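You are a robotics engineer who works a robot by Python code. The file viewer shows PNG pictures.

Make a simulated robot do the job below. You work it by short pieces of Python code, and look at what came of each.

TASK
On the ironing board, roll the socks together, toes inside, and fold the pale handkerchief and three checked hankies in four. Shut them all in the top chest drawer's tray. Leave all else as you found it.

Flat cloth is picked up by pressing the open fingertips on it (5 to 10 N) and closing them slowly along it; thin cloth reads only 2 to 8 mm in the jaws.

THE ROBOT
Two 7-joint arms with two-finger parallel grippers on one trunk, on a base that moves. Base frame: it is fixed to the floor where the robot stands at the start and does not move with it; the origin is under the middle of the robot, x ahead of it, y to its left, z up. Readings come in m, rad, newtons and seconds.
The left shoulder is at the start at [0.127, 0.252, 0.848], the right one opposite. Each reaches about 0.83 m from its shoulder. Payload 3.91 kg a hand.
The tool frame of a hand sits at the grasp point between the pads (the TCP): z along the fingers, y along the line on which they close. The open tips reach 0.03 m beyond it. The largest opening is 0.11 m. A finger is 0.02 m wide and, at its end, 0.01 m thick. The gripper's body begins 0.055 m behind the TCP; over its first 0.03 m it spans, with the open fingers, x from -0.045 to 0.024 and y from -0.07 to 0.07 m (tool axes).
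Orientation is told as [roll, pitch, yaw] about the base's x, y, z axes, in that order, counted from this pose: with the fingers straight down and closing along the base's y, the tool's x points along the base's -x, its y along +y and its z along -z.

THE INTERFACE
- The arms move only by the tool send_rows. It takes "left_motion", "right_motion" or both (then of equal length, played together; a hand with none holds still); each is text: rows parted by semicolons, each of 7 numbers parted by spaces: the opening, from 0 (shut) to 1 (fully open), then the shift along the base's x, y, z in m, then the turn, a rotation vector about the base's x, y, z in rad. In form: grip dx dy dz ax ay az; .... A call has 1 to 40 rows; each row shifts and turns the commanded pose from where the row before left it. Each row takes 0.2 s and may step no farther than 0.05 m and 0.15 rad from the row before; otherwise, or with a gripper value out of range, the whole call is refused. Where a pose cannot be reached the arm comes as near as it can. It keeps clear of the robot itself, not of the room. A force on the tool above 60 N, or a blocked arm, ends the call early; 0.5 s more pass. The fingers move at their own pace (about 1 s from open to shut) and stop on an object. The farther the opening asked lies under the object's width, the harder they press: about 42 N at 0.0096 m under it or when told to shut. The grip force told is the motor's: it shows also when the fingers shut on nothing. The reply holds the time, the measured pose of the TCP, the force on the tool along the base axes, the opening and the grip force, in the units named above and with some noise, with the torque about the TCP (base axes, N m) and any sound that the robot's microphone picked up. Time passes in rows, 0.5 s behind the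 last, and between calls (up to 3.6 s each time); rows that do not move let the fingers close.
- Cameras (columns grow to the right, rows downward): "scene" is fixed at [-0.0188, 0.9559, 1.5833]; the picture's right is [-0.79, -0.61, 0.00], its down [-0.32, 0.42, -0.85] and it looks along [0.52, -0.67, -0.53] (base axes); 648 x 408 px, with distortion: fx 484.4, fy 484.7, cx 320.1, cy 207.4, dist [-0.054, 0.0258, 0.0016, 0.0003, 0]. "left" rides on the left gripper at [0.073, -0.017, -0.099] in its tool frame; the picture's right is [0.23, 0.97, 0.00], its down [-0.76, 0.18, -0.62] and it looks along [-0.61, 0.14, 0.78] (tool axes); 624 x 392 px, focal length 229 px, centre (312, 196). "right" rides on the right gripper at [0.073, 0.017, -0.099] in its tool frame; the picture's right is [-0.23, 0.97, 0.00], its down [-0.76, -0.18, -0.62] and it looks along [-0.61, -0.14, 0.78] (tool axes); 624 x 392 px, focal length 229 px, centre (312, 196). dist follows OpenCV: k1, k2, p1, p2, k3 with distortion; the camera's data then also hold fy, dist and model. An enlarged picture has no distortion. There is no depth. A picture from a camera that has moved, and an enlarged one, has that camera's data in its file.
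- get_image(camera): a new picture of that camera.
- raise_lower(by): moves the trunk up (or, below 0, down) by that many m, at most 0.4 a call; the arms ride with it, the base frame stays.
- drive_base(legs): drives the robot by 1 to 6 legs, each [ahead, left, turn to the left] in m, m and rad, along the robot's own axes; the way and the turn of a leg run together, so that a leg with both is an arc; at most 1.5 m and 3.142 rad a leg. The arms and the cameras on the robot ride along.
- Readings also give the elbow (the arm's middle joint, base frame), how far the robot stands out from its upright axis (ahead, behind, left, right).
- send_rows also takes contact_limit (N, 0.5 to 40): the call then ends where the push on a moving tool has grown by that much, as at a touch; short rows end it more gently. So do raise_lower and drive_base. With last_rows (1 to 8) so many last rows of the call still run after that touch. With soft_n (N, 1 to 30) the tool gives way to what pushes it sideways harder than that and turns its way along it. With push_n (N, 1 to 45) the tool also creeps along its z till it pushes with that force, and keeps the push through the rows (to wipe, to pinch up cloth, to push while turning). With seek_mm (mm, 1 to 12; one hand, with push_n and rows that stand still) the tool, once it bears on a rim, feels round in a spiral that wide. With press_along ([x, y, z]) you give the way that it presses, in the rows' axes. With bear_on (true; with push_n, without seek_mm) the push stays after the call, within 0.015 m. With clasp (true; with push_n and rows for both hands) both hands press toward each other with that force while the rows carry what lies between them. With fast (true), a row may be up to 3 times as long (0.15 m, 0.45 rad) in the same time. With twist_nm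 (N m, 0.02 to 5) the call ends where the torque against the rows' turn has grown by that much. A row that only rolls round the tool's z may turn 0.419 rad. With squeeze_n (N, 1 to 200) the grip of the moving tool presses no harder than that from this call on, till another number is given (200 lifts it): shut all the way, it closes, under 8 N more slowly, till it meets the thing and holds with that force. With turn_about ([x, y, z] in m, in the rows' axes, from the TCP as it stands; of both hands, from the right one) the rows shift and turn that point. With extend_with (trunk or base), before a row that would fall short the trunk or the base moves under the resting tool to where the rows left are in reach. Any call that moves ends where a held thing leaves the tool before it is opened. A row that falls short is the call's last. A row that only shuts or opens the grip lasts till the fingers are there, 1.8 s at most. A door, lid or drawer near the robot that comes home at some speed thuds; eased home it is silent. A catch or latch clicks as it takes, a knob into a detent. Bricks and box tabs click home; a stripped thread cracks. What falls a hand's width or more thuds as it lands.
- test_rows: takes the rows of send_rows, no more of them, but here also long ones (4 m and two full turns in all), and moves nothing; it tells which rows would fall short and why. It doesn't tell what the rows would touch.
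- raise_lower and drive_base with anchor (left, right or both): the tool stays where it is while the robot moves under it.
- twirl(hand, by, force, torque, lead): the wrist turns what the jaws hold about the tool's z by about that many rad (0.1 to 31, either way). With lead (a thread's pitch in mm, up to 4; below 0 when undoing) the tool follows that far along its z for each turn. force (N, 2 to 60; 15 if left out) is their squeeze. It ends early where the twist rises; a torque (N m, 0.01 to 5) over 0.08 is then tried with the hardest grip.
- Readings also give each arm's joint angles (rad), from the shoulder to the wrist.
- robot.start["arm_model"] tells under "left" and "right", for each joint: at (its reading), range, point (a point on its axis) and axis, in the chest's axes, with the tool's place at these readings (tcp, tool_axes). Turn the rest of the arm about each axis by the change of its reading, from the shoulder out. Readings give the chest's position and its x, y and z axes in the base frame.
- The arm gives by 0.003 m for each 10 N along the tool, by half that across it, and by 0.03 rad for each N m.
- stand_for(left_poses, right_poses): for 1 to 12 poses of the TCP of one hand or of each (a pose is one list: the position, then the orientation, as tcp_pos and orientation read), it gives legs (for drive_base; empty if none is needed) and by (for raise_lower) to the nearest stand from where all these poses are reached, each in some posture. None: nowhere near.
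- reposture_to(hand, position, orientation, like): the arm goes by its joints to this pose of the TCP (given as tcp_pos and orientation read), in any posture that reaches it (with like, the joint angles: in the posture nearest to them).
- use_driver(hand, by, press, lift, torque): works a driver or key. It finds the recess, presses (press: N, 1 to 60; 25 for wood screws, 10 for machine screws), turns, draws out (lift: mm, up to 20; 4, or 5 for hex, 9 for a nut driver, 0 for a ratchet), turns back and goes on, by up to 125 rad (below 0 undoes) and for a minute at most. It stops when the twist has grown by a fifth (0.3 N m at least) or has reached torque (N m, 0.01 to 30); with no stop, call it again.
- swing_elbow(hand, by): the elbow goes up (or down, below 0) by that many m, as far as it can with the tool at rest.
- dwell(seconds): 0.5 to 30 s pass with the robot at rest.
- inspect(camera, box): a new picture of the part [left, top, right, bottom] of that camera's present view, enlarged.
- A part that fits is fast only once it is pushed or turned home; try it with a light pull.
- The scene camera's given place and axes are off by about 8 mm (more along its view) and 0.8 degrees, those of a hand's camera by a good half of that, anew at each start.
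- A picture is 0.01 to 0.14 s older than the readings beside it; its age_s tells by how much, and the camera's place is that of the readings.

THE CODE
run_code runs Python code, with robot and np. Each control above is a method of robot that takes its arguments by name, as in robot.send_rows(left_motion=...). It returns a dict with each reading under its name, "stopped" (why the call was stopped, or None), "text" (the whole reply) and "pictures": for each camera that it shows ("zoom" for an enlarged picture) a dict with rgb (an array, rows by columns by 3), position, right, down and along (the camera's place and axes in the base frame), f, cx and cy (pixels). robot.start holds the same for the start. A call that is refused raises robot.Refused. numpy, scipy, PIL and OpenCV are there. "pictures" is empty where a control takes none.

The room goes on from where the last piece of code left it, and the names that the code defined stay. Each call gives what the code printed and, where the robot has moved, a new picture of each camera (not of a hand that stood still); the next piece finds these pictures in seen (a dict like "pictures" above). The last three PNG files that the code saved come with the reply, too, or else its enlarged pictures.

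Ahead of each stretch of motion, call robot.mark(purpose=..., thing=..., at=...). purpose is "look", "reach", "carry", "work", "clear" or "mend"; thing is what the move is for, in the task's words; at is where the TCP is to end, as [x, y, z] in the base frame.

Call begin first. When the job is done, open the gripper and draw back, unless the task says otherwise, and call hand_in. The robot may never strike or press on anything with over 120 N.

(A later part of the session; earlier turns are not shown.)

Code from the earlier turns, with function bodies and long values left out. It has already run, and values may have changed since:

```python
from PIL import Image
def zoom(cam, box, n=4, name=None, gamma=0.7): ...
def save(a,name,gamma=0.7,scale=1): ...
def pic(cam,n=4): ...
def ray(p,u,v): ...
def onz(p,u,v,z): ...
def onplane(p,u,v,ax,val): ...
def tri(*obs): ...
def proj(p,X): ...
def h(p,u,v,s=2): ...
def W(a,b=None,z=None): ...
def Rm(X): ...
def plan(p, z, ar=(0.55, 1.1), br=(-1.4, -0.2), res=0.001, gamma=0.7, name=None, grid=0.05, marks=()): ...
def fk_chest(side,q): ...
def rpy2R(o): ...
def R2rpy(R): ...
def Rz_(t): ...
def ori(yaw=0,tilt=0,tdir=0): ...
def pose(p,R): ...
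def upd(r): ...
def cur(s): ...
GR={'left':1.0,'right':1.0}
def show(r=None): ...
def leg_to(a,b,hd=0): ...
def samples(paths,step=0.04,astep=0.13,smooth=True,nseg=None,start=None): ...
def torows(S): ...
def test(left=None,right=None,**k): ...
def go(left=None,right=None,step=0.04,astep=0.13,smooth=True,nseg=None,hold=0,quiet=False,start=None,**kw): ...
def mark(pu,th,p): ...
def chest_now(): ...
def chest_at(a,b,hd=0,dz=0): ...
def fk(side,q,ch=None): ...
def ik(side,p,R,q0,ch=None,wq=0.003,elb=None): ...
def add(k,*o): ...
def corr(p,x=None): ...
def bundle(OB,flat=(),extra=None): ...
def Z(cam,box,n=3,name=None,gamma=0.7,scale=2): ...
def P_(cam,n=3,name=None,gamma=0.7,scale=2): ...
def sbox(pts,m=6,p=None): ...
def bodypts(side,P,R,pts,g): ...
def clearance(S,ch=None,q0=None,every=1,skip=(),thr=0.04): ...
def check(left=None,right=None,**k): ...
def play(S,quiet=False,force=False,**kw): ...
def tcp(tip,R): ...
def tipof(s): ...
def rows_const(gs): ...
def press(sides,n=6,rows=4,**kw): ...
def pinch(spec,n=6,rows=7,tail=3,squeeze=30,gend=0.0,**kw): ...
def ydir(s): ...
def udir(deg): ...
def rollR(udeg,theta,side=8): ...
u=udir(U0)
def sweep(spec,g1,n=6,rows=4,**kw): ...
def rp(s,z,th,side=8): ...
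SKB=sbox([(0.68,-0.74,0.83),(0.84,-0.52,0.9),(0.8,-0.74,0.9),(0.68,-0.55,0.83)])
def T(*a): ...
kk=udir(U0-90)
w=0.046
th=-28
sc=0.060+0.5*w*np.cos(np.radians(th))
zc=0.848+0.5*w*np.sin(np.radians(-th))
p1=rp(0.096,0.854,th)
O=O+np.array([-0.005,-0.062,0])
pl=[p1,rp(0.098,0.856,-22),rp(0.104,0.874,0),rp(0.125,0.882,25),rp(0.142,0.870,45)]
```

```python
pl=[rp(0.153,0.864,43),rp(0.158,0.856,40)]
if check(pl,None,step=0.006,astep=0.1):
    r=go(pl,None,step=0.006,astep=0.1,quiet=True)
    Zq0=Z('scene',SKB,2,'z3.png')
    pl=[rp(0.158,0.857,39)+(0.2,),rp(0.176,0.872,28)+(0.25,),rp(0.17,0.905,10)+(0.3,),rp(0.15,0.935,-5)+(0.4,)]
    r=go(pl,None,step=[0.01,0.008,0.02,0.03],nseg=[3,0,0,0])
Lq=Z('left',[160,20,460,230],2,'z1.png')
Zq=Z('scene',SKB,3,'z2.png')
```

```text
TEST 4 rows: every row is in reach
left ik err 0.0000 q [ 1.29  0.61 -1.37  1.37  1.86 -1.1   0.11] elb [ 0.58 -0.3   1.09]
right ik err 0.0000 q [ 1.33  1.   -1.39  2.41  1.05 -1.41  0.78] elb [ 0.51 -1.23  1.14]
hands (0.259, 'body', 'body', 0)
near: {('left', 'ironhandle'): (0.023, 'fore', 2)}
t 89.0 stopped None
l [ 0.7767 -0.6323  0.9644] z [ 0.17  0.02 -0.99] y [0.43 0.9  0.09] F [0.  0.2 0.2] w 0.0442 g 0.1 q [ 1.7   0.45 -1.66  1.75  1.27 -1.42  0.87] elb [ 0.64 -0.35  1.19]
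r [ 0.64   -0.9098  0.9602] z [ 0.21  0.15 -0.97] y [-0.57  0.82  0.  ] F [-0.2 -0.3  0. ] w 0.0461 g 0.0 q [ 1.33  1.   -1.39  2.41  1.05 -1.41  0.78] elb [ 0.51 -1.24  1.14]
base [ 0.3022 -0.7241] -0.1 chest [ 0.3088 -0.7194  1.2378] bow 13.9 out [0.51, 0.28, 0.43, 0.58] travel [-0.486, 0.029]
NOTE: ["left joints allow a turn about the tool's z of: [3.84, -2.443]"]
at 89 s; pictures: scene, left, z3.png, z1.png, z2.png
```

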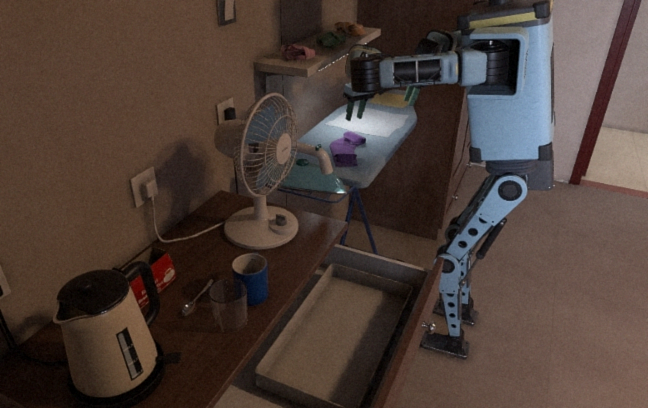

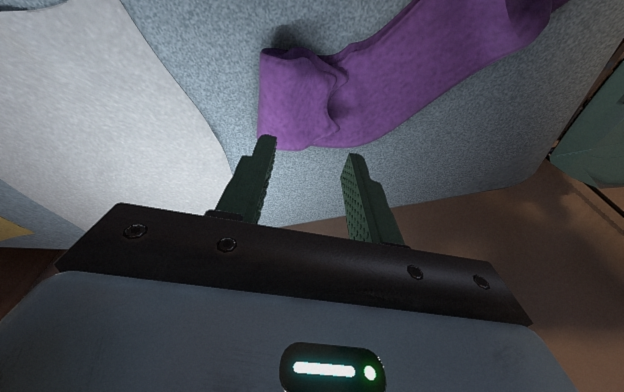

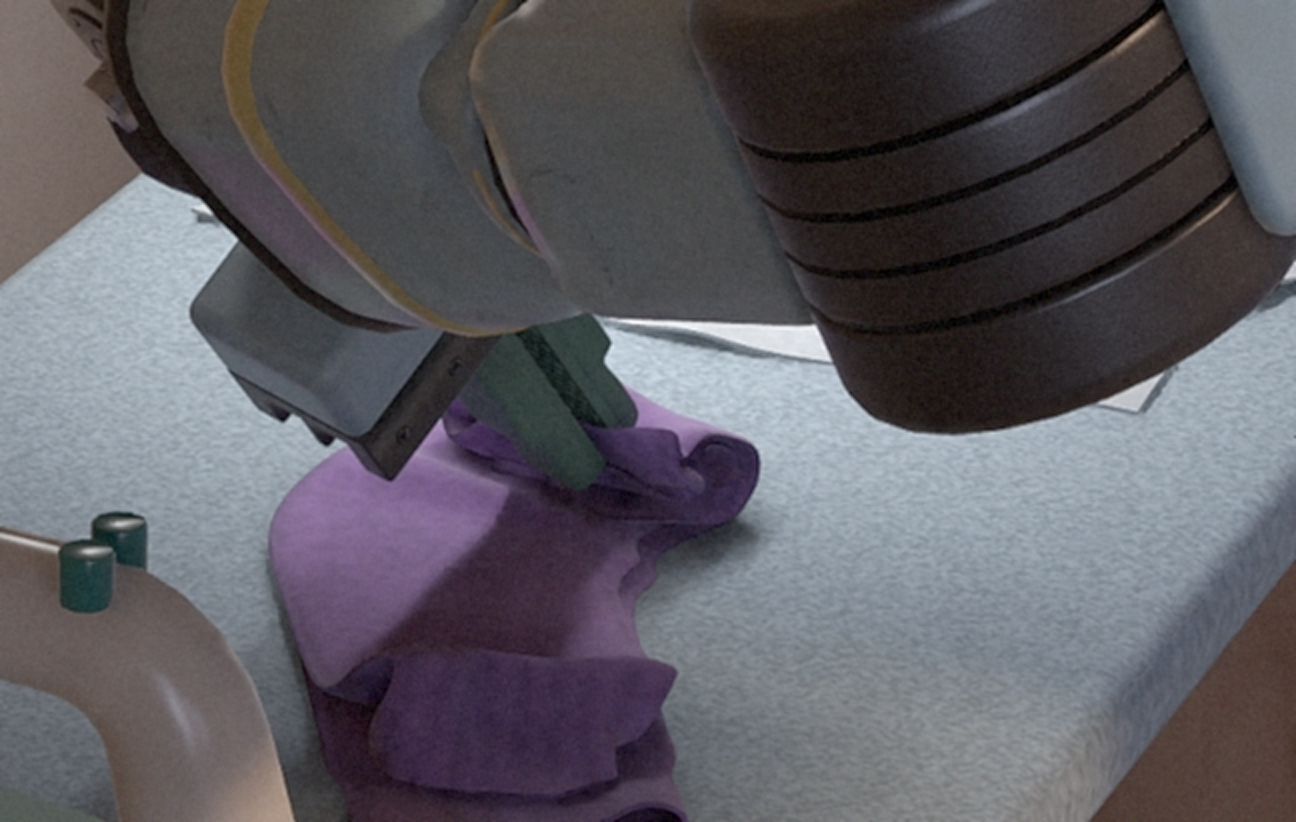

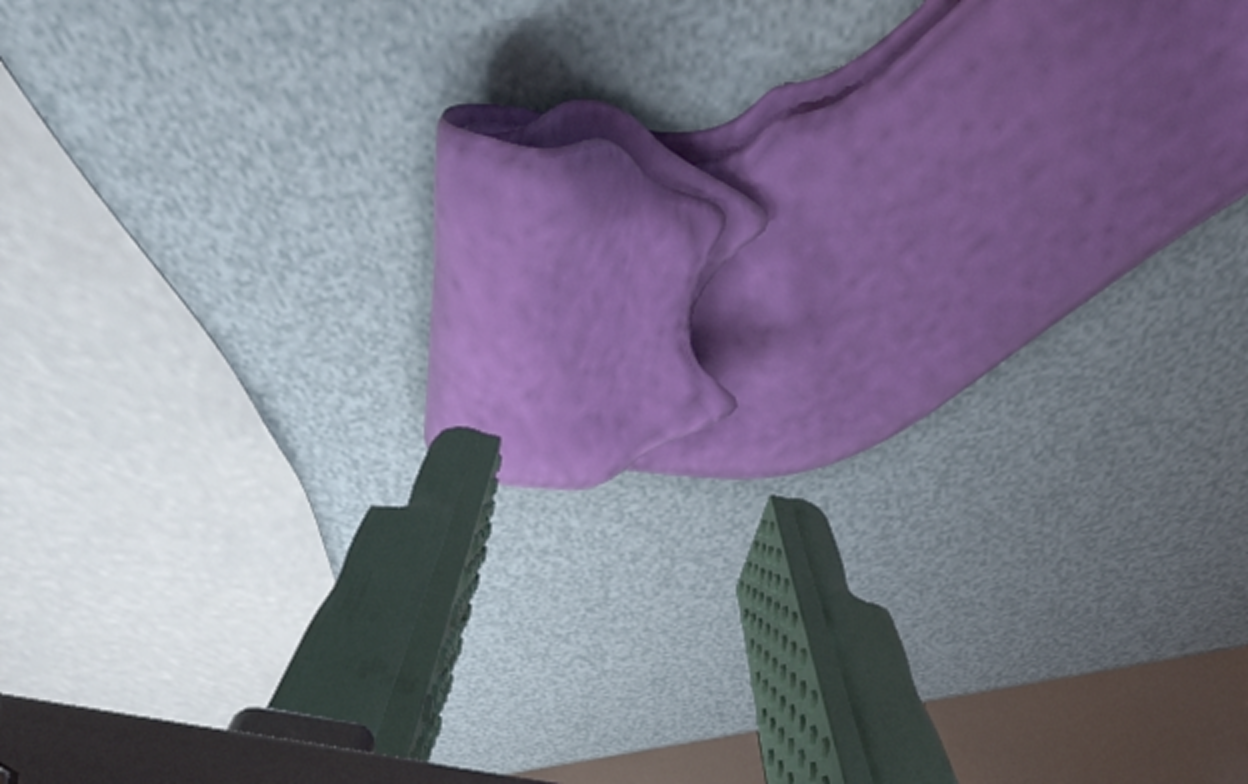

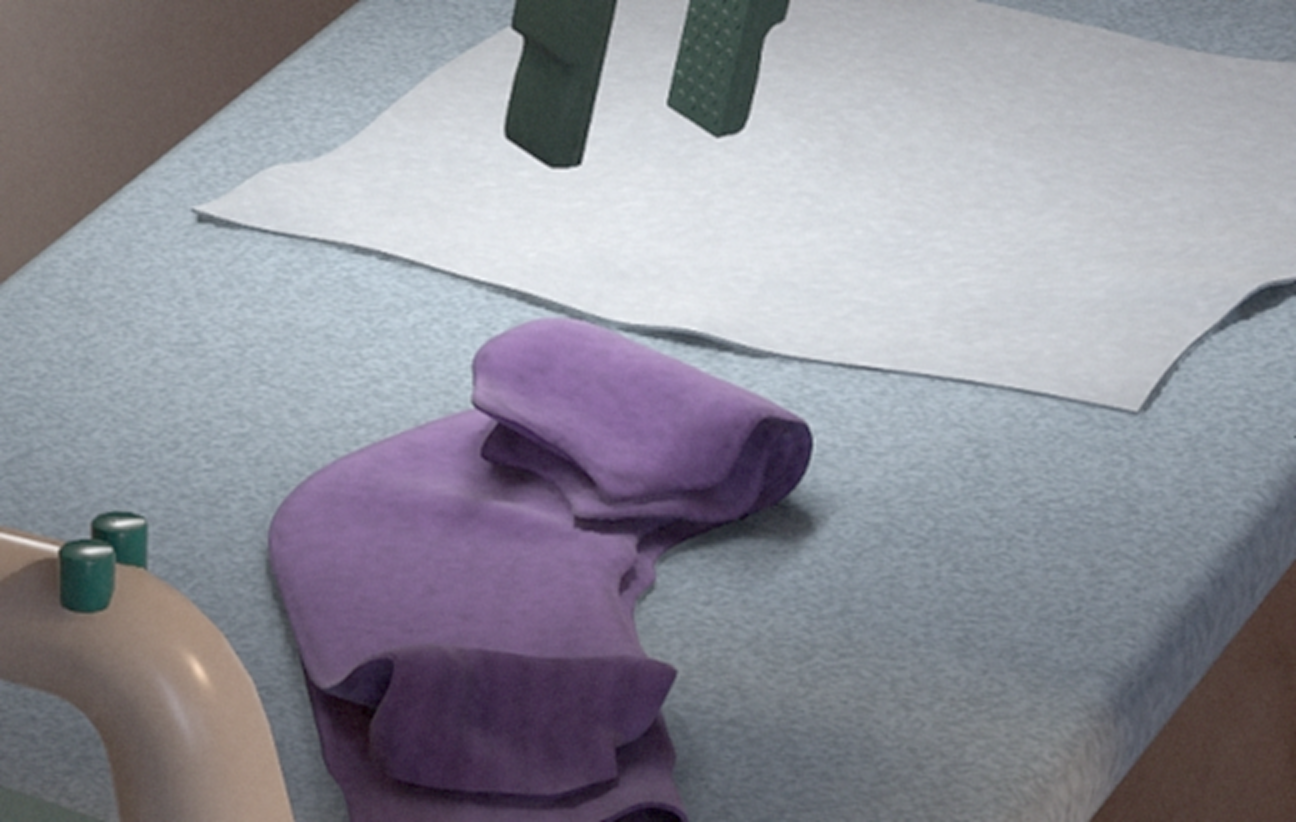

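```python
for n,(a,b) in dict(rear=((441,118),(811,445)),prN=((722,222),(607,499)),prN2=((767,222),(578,517)),prF=((736,405),(474,402)),top=((540,147),(762,420)),kink=((775,90),(655,560))).items():
    X,e=T(h(Lq,*a),h(Zq,*b));print(n,X,e,'s %.3f k %.3f'%((X-O)@u,(X-O)@kk))
Lw=P_('left',3)
a=plan(Lw,0.842,(0.66,0.88),(-0.76,-0.34),0.0005,0.8,None,0.02);b=plan(Lw,0.858,(0.66,0.88),(-0.76,-0.34),0.0005,0.8,None,0.02)
Image.fromarray(np.vstack([a,b])).save('p1.png');print(O)
```

```text
rear [ 0.7341 -0.6594  0.8473] [0.0017, 0.0017] s 0.104 k -0.030
prN [ 0.768  -0.6054  0.848 ] [0.0017, 0.0017] s 0.168 k -0.023
prN2 [ 0.7713 -0.5952  0.8465] [0.0014, 0.0014] s 0.178 k -0.024
prF [ 0.805  -0.609   0.8654] [0.0009, 0.0009] s 0.181 k 0.012
top [ 0.7404 -0.6396  0.8607] [0.0015, 0.0015] s 0.125 k -0.033
kink [ 0.748  -0.59    0.8412] [0.0006, 0.0006] s 0.173 k -0.048
[ 0.715  -0.7662  0.    ]
at 89 s; pictures: p1.png
```

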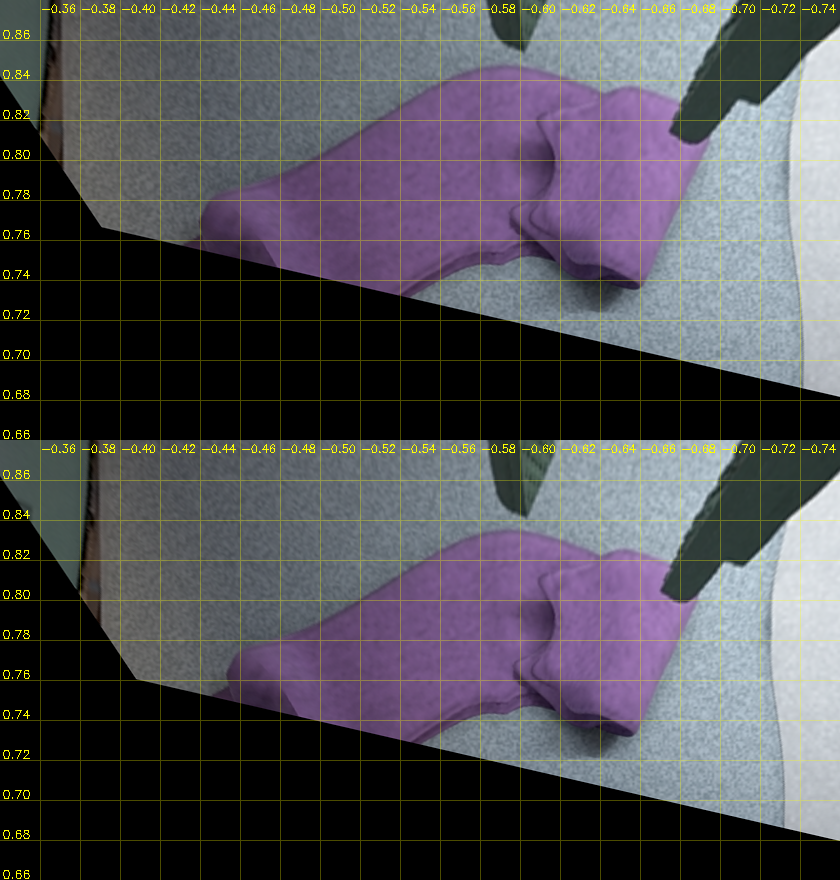

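```python
O=O+0.005*kk
w=0.052;th=-32
c_,s_=np.cos(np.radians(th)),np.sin(np.radians(-th))
sc=0.097+0.5*w*c_;zc=0.845+0.5*w*s_
pl=[rp(sc-0.014,zc+0.035,th)+(w/0.11,),rp(sc,zc,th)+(w/0.11,),rp(0.127,0.8535,th)+(0.33,),rp(0.132,0.852,th)+(0.16,)]
mark('work','socks',pl[-1][0])
if check(pl,None,step=[0.025,0.012,0.01,0.01]):
    r=go(pl,None,step=[0.025,0.012,0.01,0.01],nseg=[0,0,3,3])
Lq=Z('left',[160,20,460,230],2,'z1.png')
Zq=Z('scene',SKB,3,'z2.png')
```

```text
TEST 10 rows: every row is in reach
left ik err 0.0000 q [ 1.63  0.1  -1.95  1.54  0.99 -1.61  1.09] elb [ 0.65 -0.46  1.16]
right ik err 0.0000 q [ 1.33  1.   -1.39  2.41  1.05 -1.41  0.78] elb [ 0.51 -1.23  1.14]
hands (0.055, 'wrist', 'body', 6)
near: {}
t 92.2 stopped None
l [ 0.7659 -0.6628  0.8783] z [ 0.35  0.41 -0.84] y [0.38 0.76 0.53] F [-2.2 -2.4  6.6] w 0.0282 g 0.7 q [ 1.63  0.1  -1.95  1.54  1.   -1.61  1.09] elb [ 0.65 -0.46  1.16]
r [ 0.6397 -0.91    0.9602] z [ 0.21  0.15 -0.97] y [-0.57  0.82  0.  ] F [-0.3 -0.5 -0.1] w 0.0461 g 0.0 q [ 1.34  1.   -1.39  2.41  1.05 -1.42  0.78] elb [ 0.51 -1.24  1.14]
base [ 0.3022 -0.7241] -0.1 chest [ 0.3091 -0.72    1.2369] bow 14.1 out [0.49, 0.28, 0.32, 0.58] travel [-0.486, 0.029]
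NOTE: ["left joints allow a turn about the tool's z of: [4.189, -2.967]"]
at 93 s; pictures: scene, left, z1.png, z2.png
```

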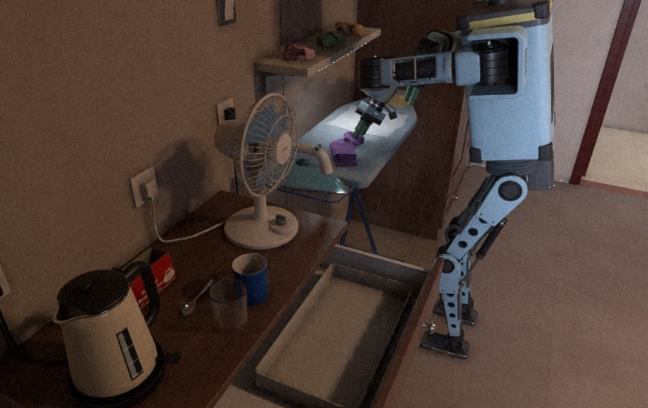

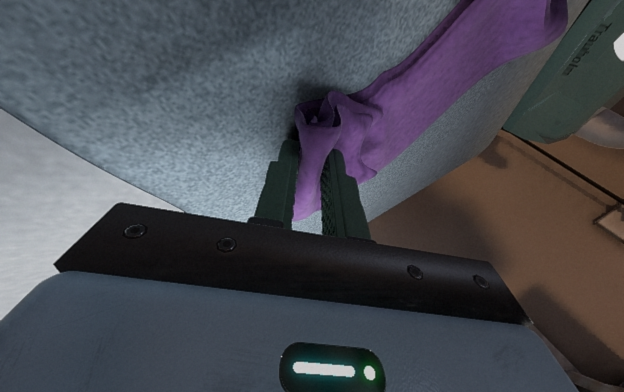

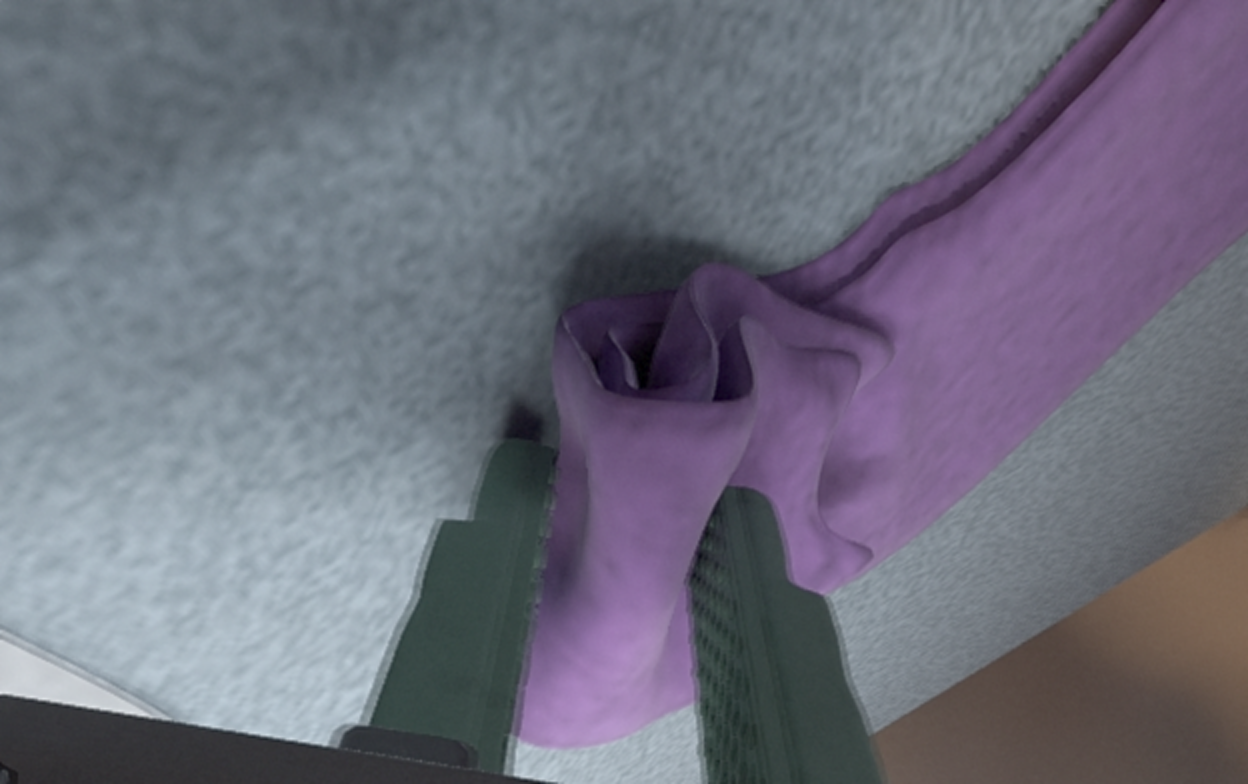

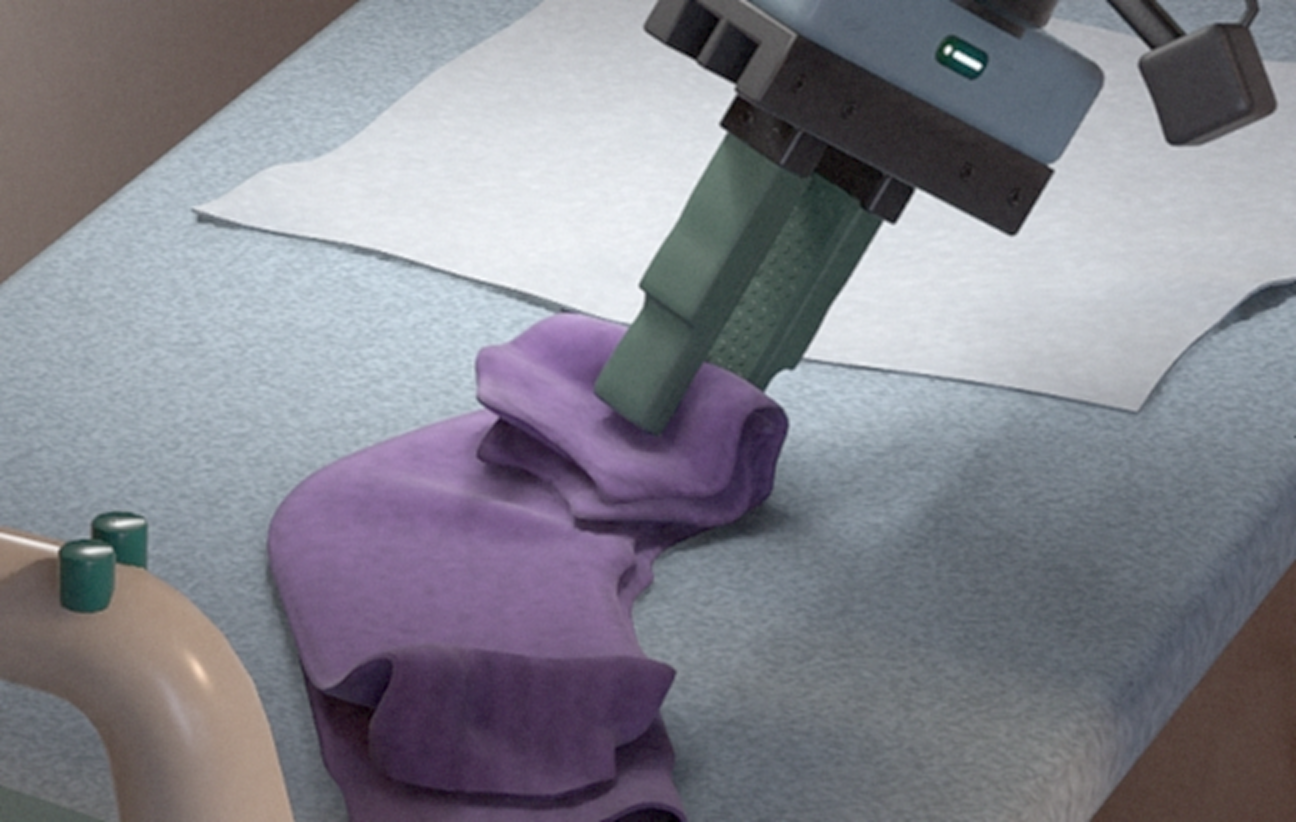

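```python
r=go([rp(0.136,0.8475,th)+(0.0,)],None,nseg=[4],hold=2,squeeze_n=16)
Lq=Z('left',[160,20,460,230],2,'z1.png')
def rq(P,z,th,ud,side=8):
    R=rollR(ud,th,side);return (tcp([P[0],P[1],z],R),R)
B0=O+0.136*u
pl=[rq(B0+0.0*u,0.862,-20,64),rq(B0+0.008*u+[0,-0.005,0],0.880,5,68),rq(B0+[0.010,0.020,0],0.882,30,78),rq(B0+[0.013,0.042,0],0.868,48,88)]
check(pl,None,step=0.012,astep=0.1)
```

```text
t 94.7 stopped None
l [ 0.768  -0.6589  0.8732] z [ 0.36  0.42 -0.84] y [0.37 0.76 0.54] F [-0.7 -0.9  3.8] w 0.007 g 14.3 q [ 1.62  0.1  -1.96  1.54  0.99 -1.6   1.09] elb [ 0.65 -0.46  1.16]
r [ 0.6398 -0.91    0.9602] z [ 0.21  0.15 -0.97] y [-0.57  0.82  0.  ] F [-0.2 -0.3  0. ] w 0.0461 g 0.0 q [ 1.34  1.   -1.39  2.41  1.05 -1.42  0.78] elb [ 0.51 -1.24  1.14]
base [ 0.3022 -0.7241] -0.1 chest [ 0.3092 -0.7199  1.237 ] bow 14.1 out [0.49, 0.28, 0.32, 0.58] travel [-0.486, 0.029]
NOTE: ["left joints allow a turn about the tool's z of: [4.189, -2.967]"]
TEST 17 rows: every row is in reach
left ik err 0.0000 q [ 1.19  0.79 -1.33  1.59  1.83 -0.76  0.44] elb [ 0.54 -0.25  1.09]
right ik err 0.0000 q [ 1.34  1.   -1.39  2.41  1.05 -1.42  0.78] elb [ 0.51 -1.24  1.14]
hands (0.075, 'wrist', 'body', 0)
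near: {('left', 'ironhandle'): (0.008, 'fore', 17), ('left', 'board'): (0.038, 'body', 17)}
at 95 s; pictures: scene, left, z1.png
```

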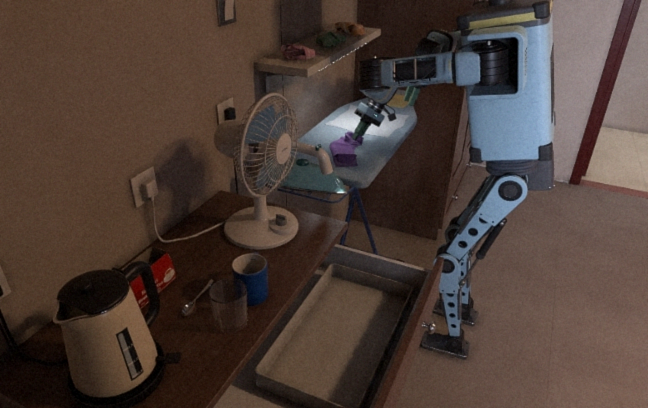

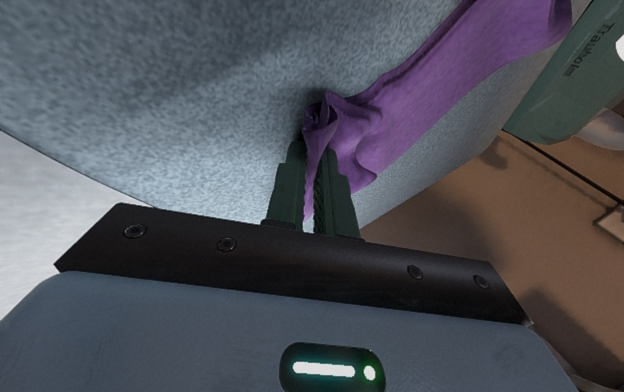

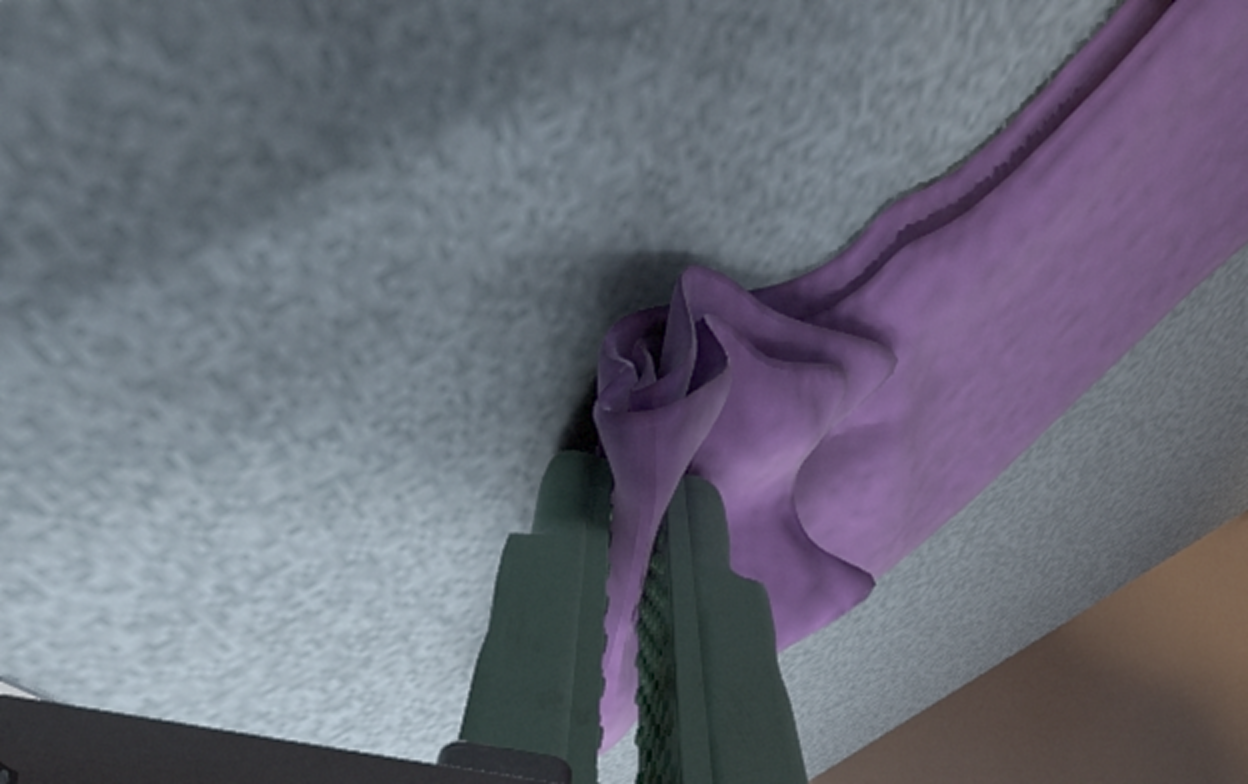

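```python
B1=B0+[0,-0.05,0]
pl=[rq(B0+[0,-0.005,0],0.854,-30,64),rq(B1,0.862,-15,64),rq(B1+[0.003,0.002,0],0.882,8,68),rq(B1+[0.010,0.022,0],0.884,32,78),rq(B1+[0.013,0.042,0],0.870,50,88)]
if check(pl,None,step=0.012,astep=0.1):
    r=go(pl,None,step=0.012,astep=0.1)
Lq=Z('left',[160,20,460,230],2,'z1.png')
Zq=Z('scene',SKB,3,'z2.png')
```

```text
TEST 19 rows: every row is in reach
left ik err 0.0000 q [ 1.16  0.69 -1.29  1.58  1.74 -0.74  0.54] elb [ 0.55 -0.28  1.07]
right ik err 0.0000 q [ 1.34  1.   -1.39  2.41  1.05 -1.42  0.78] elb [ 0.51 -1.24  1.14]
hands (0.075, 'wrist', 'body', 0)
near: {('left', 'ironhandle'): (0.019, 'fore', 19), ('left', 'board'): (0.036, 'body', 19)}
t 99.0 stopped None
l [ 0.7899 -0.6301  0.8872] z [ 0.12 -0.76 -0.64] y [ 0.02  0.64 -0.76] F [-0.1  0.   0.5] w 0.007 g 13.5 q [ 1.17  0.69 -1.31  1.57  1.75 -0.73  0.53] elb [ 0.55 -0.28  1.07]
r [ 0.6401 -0.9097  0.9603] z [ 0.21  0.15 -0.97] y [-0.57  0.82  0.  ] F [0.  0.1 0.2] w 0.0461 g 0.1 q [ 1.33  1.   -1.39  2.41  1.05 -1.41  0.78] elb [ 0.51 -1.24  1.14]
base [ 0.3022 -0.7241] -0.1 chest [ 0.3088 -0.7194  1.2376] bow 14.0 out [0.53, 0.28, 0.52, 0.58] travel [-0.486, 0.029]
NOTE: ["left joints allow a turn about the tool's z of: [3.491, -3.142]"]
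at 99 s; pictures: scene, left, z1.png, z2.png
```

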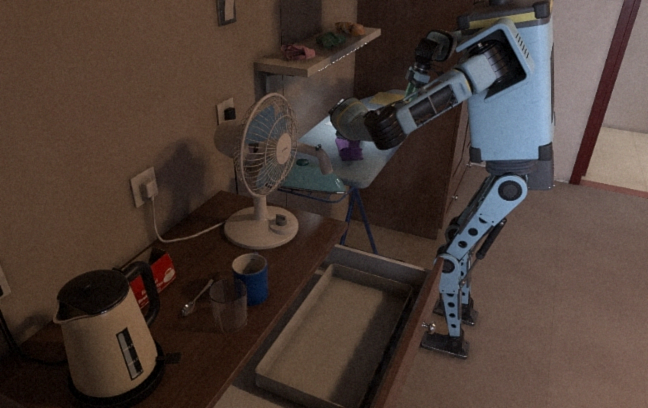

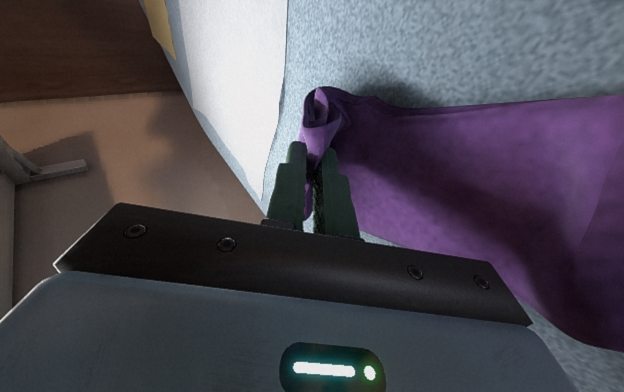

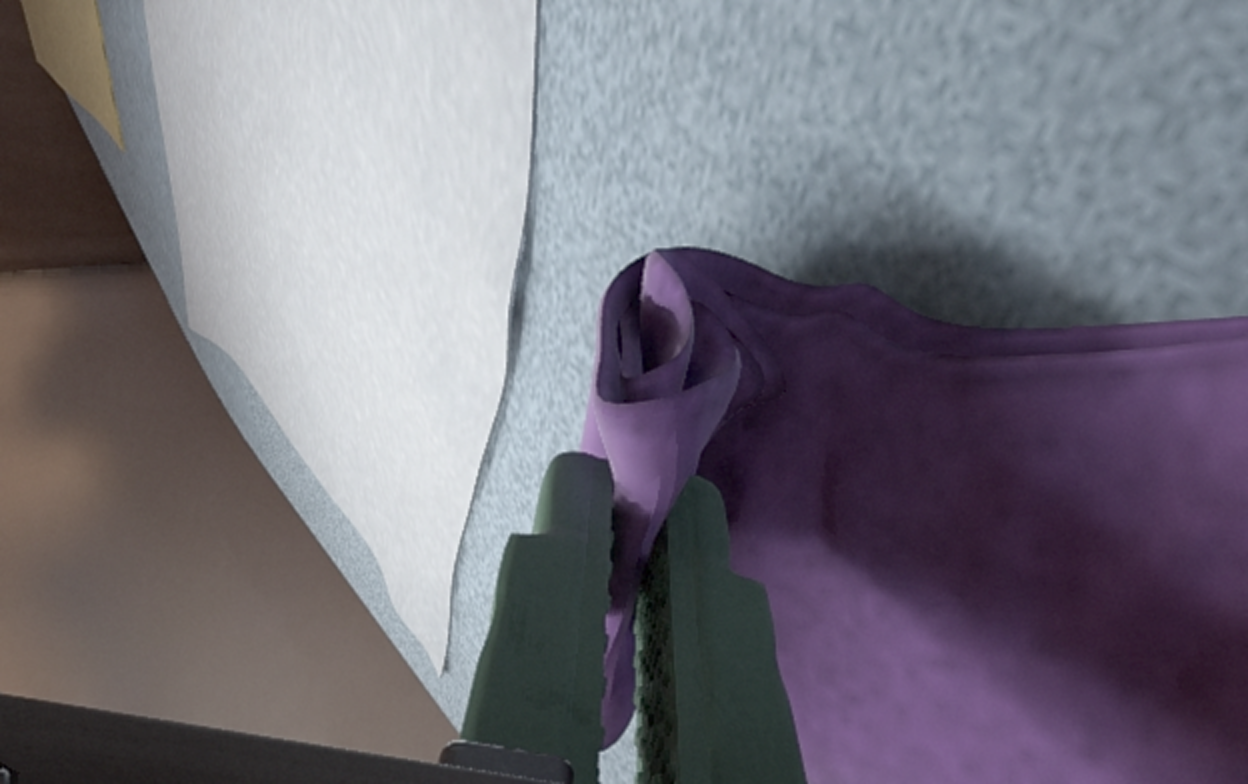

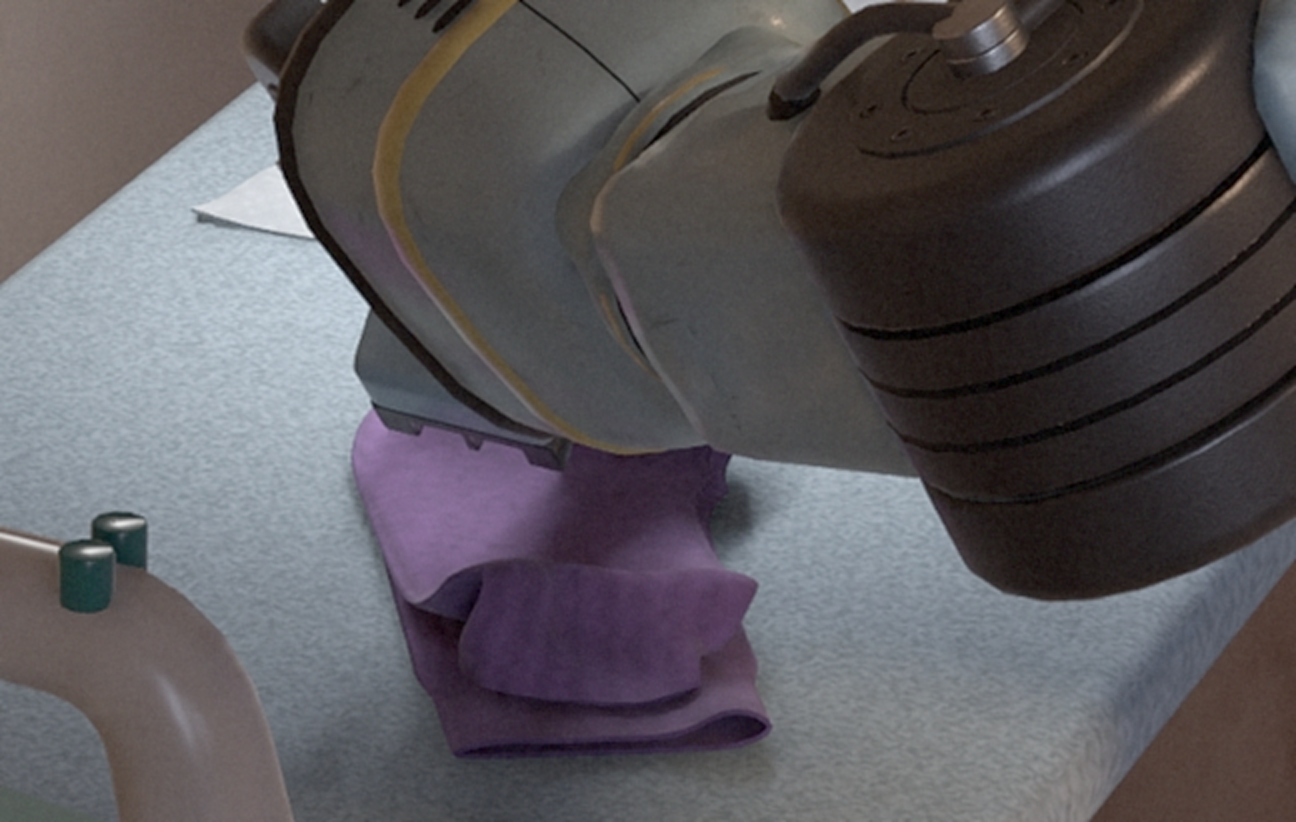

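```python
Lq=Z('left',[280,75,384,150],6,'z1.png',0.5)
Rq=P_('right',3,'z2.png')
```

```text
at 99 s; pictures: z1.png, z2.png
```

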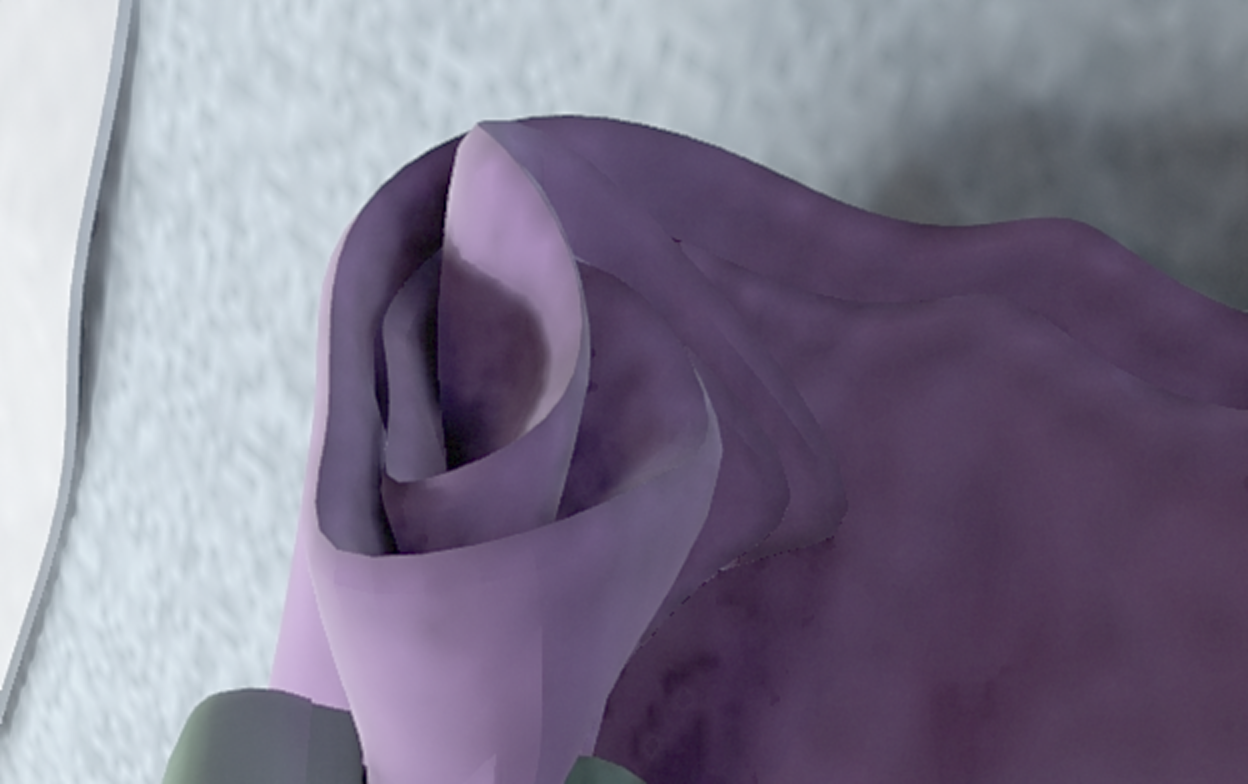

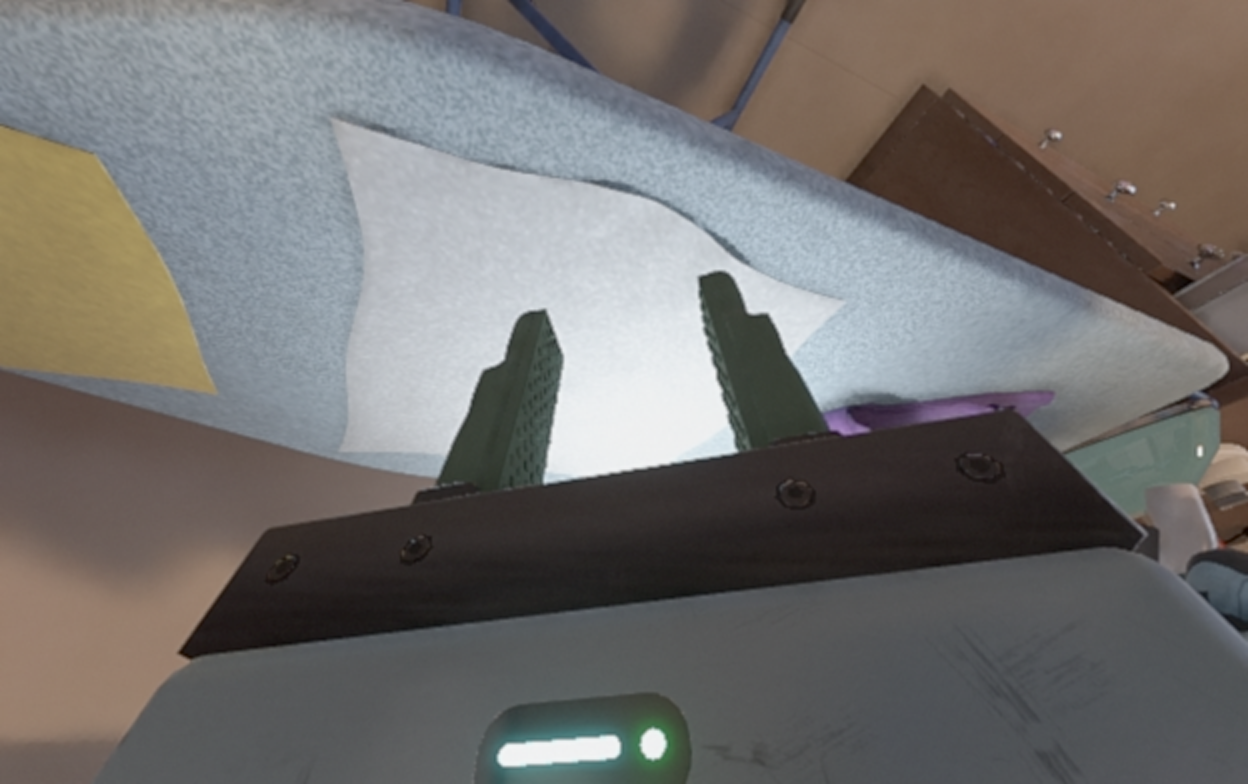

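```python
t0=tipof('left');print(t0)
for ud,th_,side in ((95,48,8),(100,48,16),(100,44,16)):
    pl=[rq(t0+[0,-0.004,0],0.893,50,90),rq(t0+[-0.002,0.018,0],0.888,50,ud-2,side),rq(t0+[-0.005,0.034,0],0.862,th_,ud,side)]
    check(pl,None,step=0.012,astep=0.1)
```

```text
[ 0.7934 -0.653   0.8681]
TEST 8 rows: every row is in reach
left ik err 0.0000 q [ 1.16  0.79 -1.34  1.67  1.63 -0.64  0.7 ] elb [ 0.53 -0.25  1.08]
right ik err 0.0000 q [ 1.33  1.   -1.39  2.41  1.05 -1.41  0.78] elb [ 0.51 -1.23  1.14]
hands (0.24, 'body', 'body', 2)
near: {('left', 'ironhandle'): (0.018, 'fore', 8), ('left', 'board'): (0.032, 'body', 8)}
TEST 9 rows: every row is in reach
left ik err 0.0001 q [ 1.03  0.82 -1.26  1.83  1.1  -0.56  1.2 ] elb [ 0.51 -0.24  1.06]
right ik err 0.0000 q [ 1.33  1.   -1.39  2.41  1.05 -1.41  0.78] elb [ 0.51 -1.23  1.14]
hands (0.238, 'body', 'body', 4)
near: {('left', 'ironhandle'): (0.019, 'fore', 0), ('left', 'board'): (0.028, 'body', 9)}
TEST 9 rows: every row is in reach
left ik err 0.0001 q [ 1.05  0.81 -1.26  1.84  1.03 -0.65  1.26] elb [ 0.51 -0.25  1.07]
right ik err 0.0000 q [ 1.33  1.   -1.39  2.41  1.05 -1.41  0.78] elb [ 0.51 -1.23  1.14]
hands (0.238, 'body', 'body', 4)
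near: {('left', 'ironhandle'): (0.019, 'fore', 0), ('left', 'board'): (0.035, 'body', 0)}
at 99 s; pictures: scene
```

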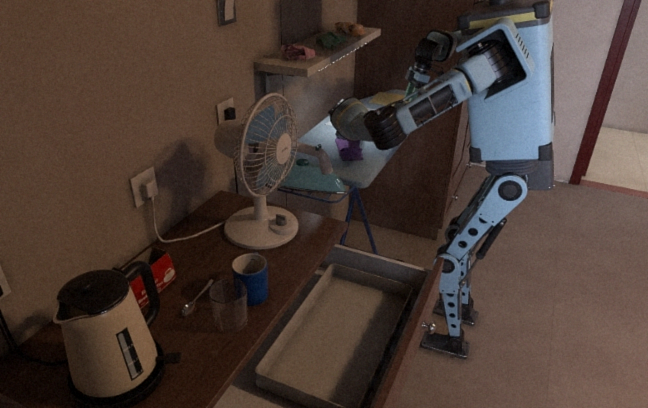

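```python
pl=[rq(t0+[0,-0.004,0],0.893,52,90),rq(t0+[-0.002,0.018,0],0.888,54,96,11),rq(t0+[-0.004,0.028,0],0.874,52,100,12)]
r=go(pl,None,step=0.01,astep=0.1)
Lq=Z('left',[250,55,400,165],4,'z1.png',0.5)
Zq=Z('scene',SKB,3,'z2.png')
```

```text
t 101.2 stopped None
l [ 0.7789 -0.6039  0.8921] z [ 0.34 -0.73 -0.6 ] y [-0.11  0.6  -0.79] F [0.3 0.1 0.1] w 0.007 g 12.8 q [ 1.13  0.84 -1.36  1.79  1.39 -0.46  1.  ] elb [ 0.52 -0.24  1.08]
r [ 0.6401 -0.9099  0.9603] z [ 0.21  0.15 -0.97] y [-0.57  0.82  0.  ] F [0.  0.1 0. ] w 0.0461 g 0.1 q [ 1.34  1.   -1.39  2.41  1.05 -1.42  0.78] elb [ 0.51 -1.24  1.14]
base [ 0.3022 -0.7241] -0.1 chest [ 0.3095 -0.7197  1.2368] bow 14.1 out [0.5, 0.28, 0.55, 0.58] travel [-0.486, 0.029]
NOTE: ["left joints allow a turn about the tool's z of: [6.283, -2.094]"]
at 101 s; pictures: scene, left, z1.png, z2.png
```

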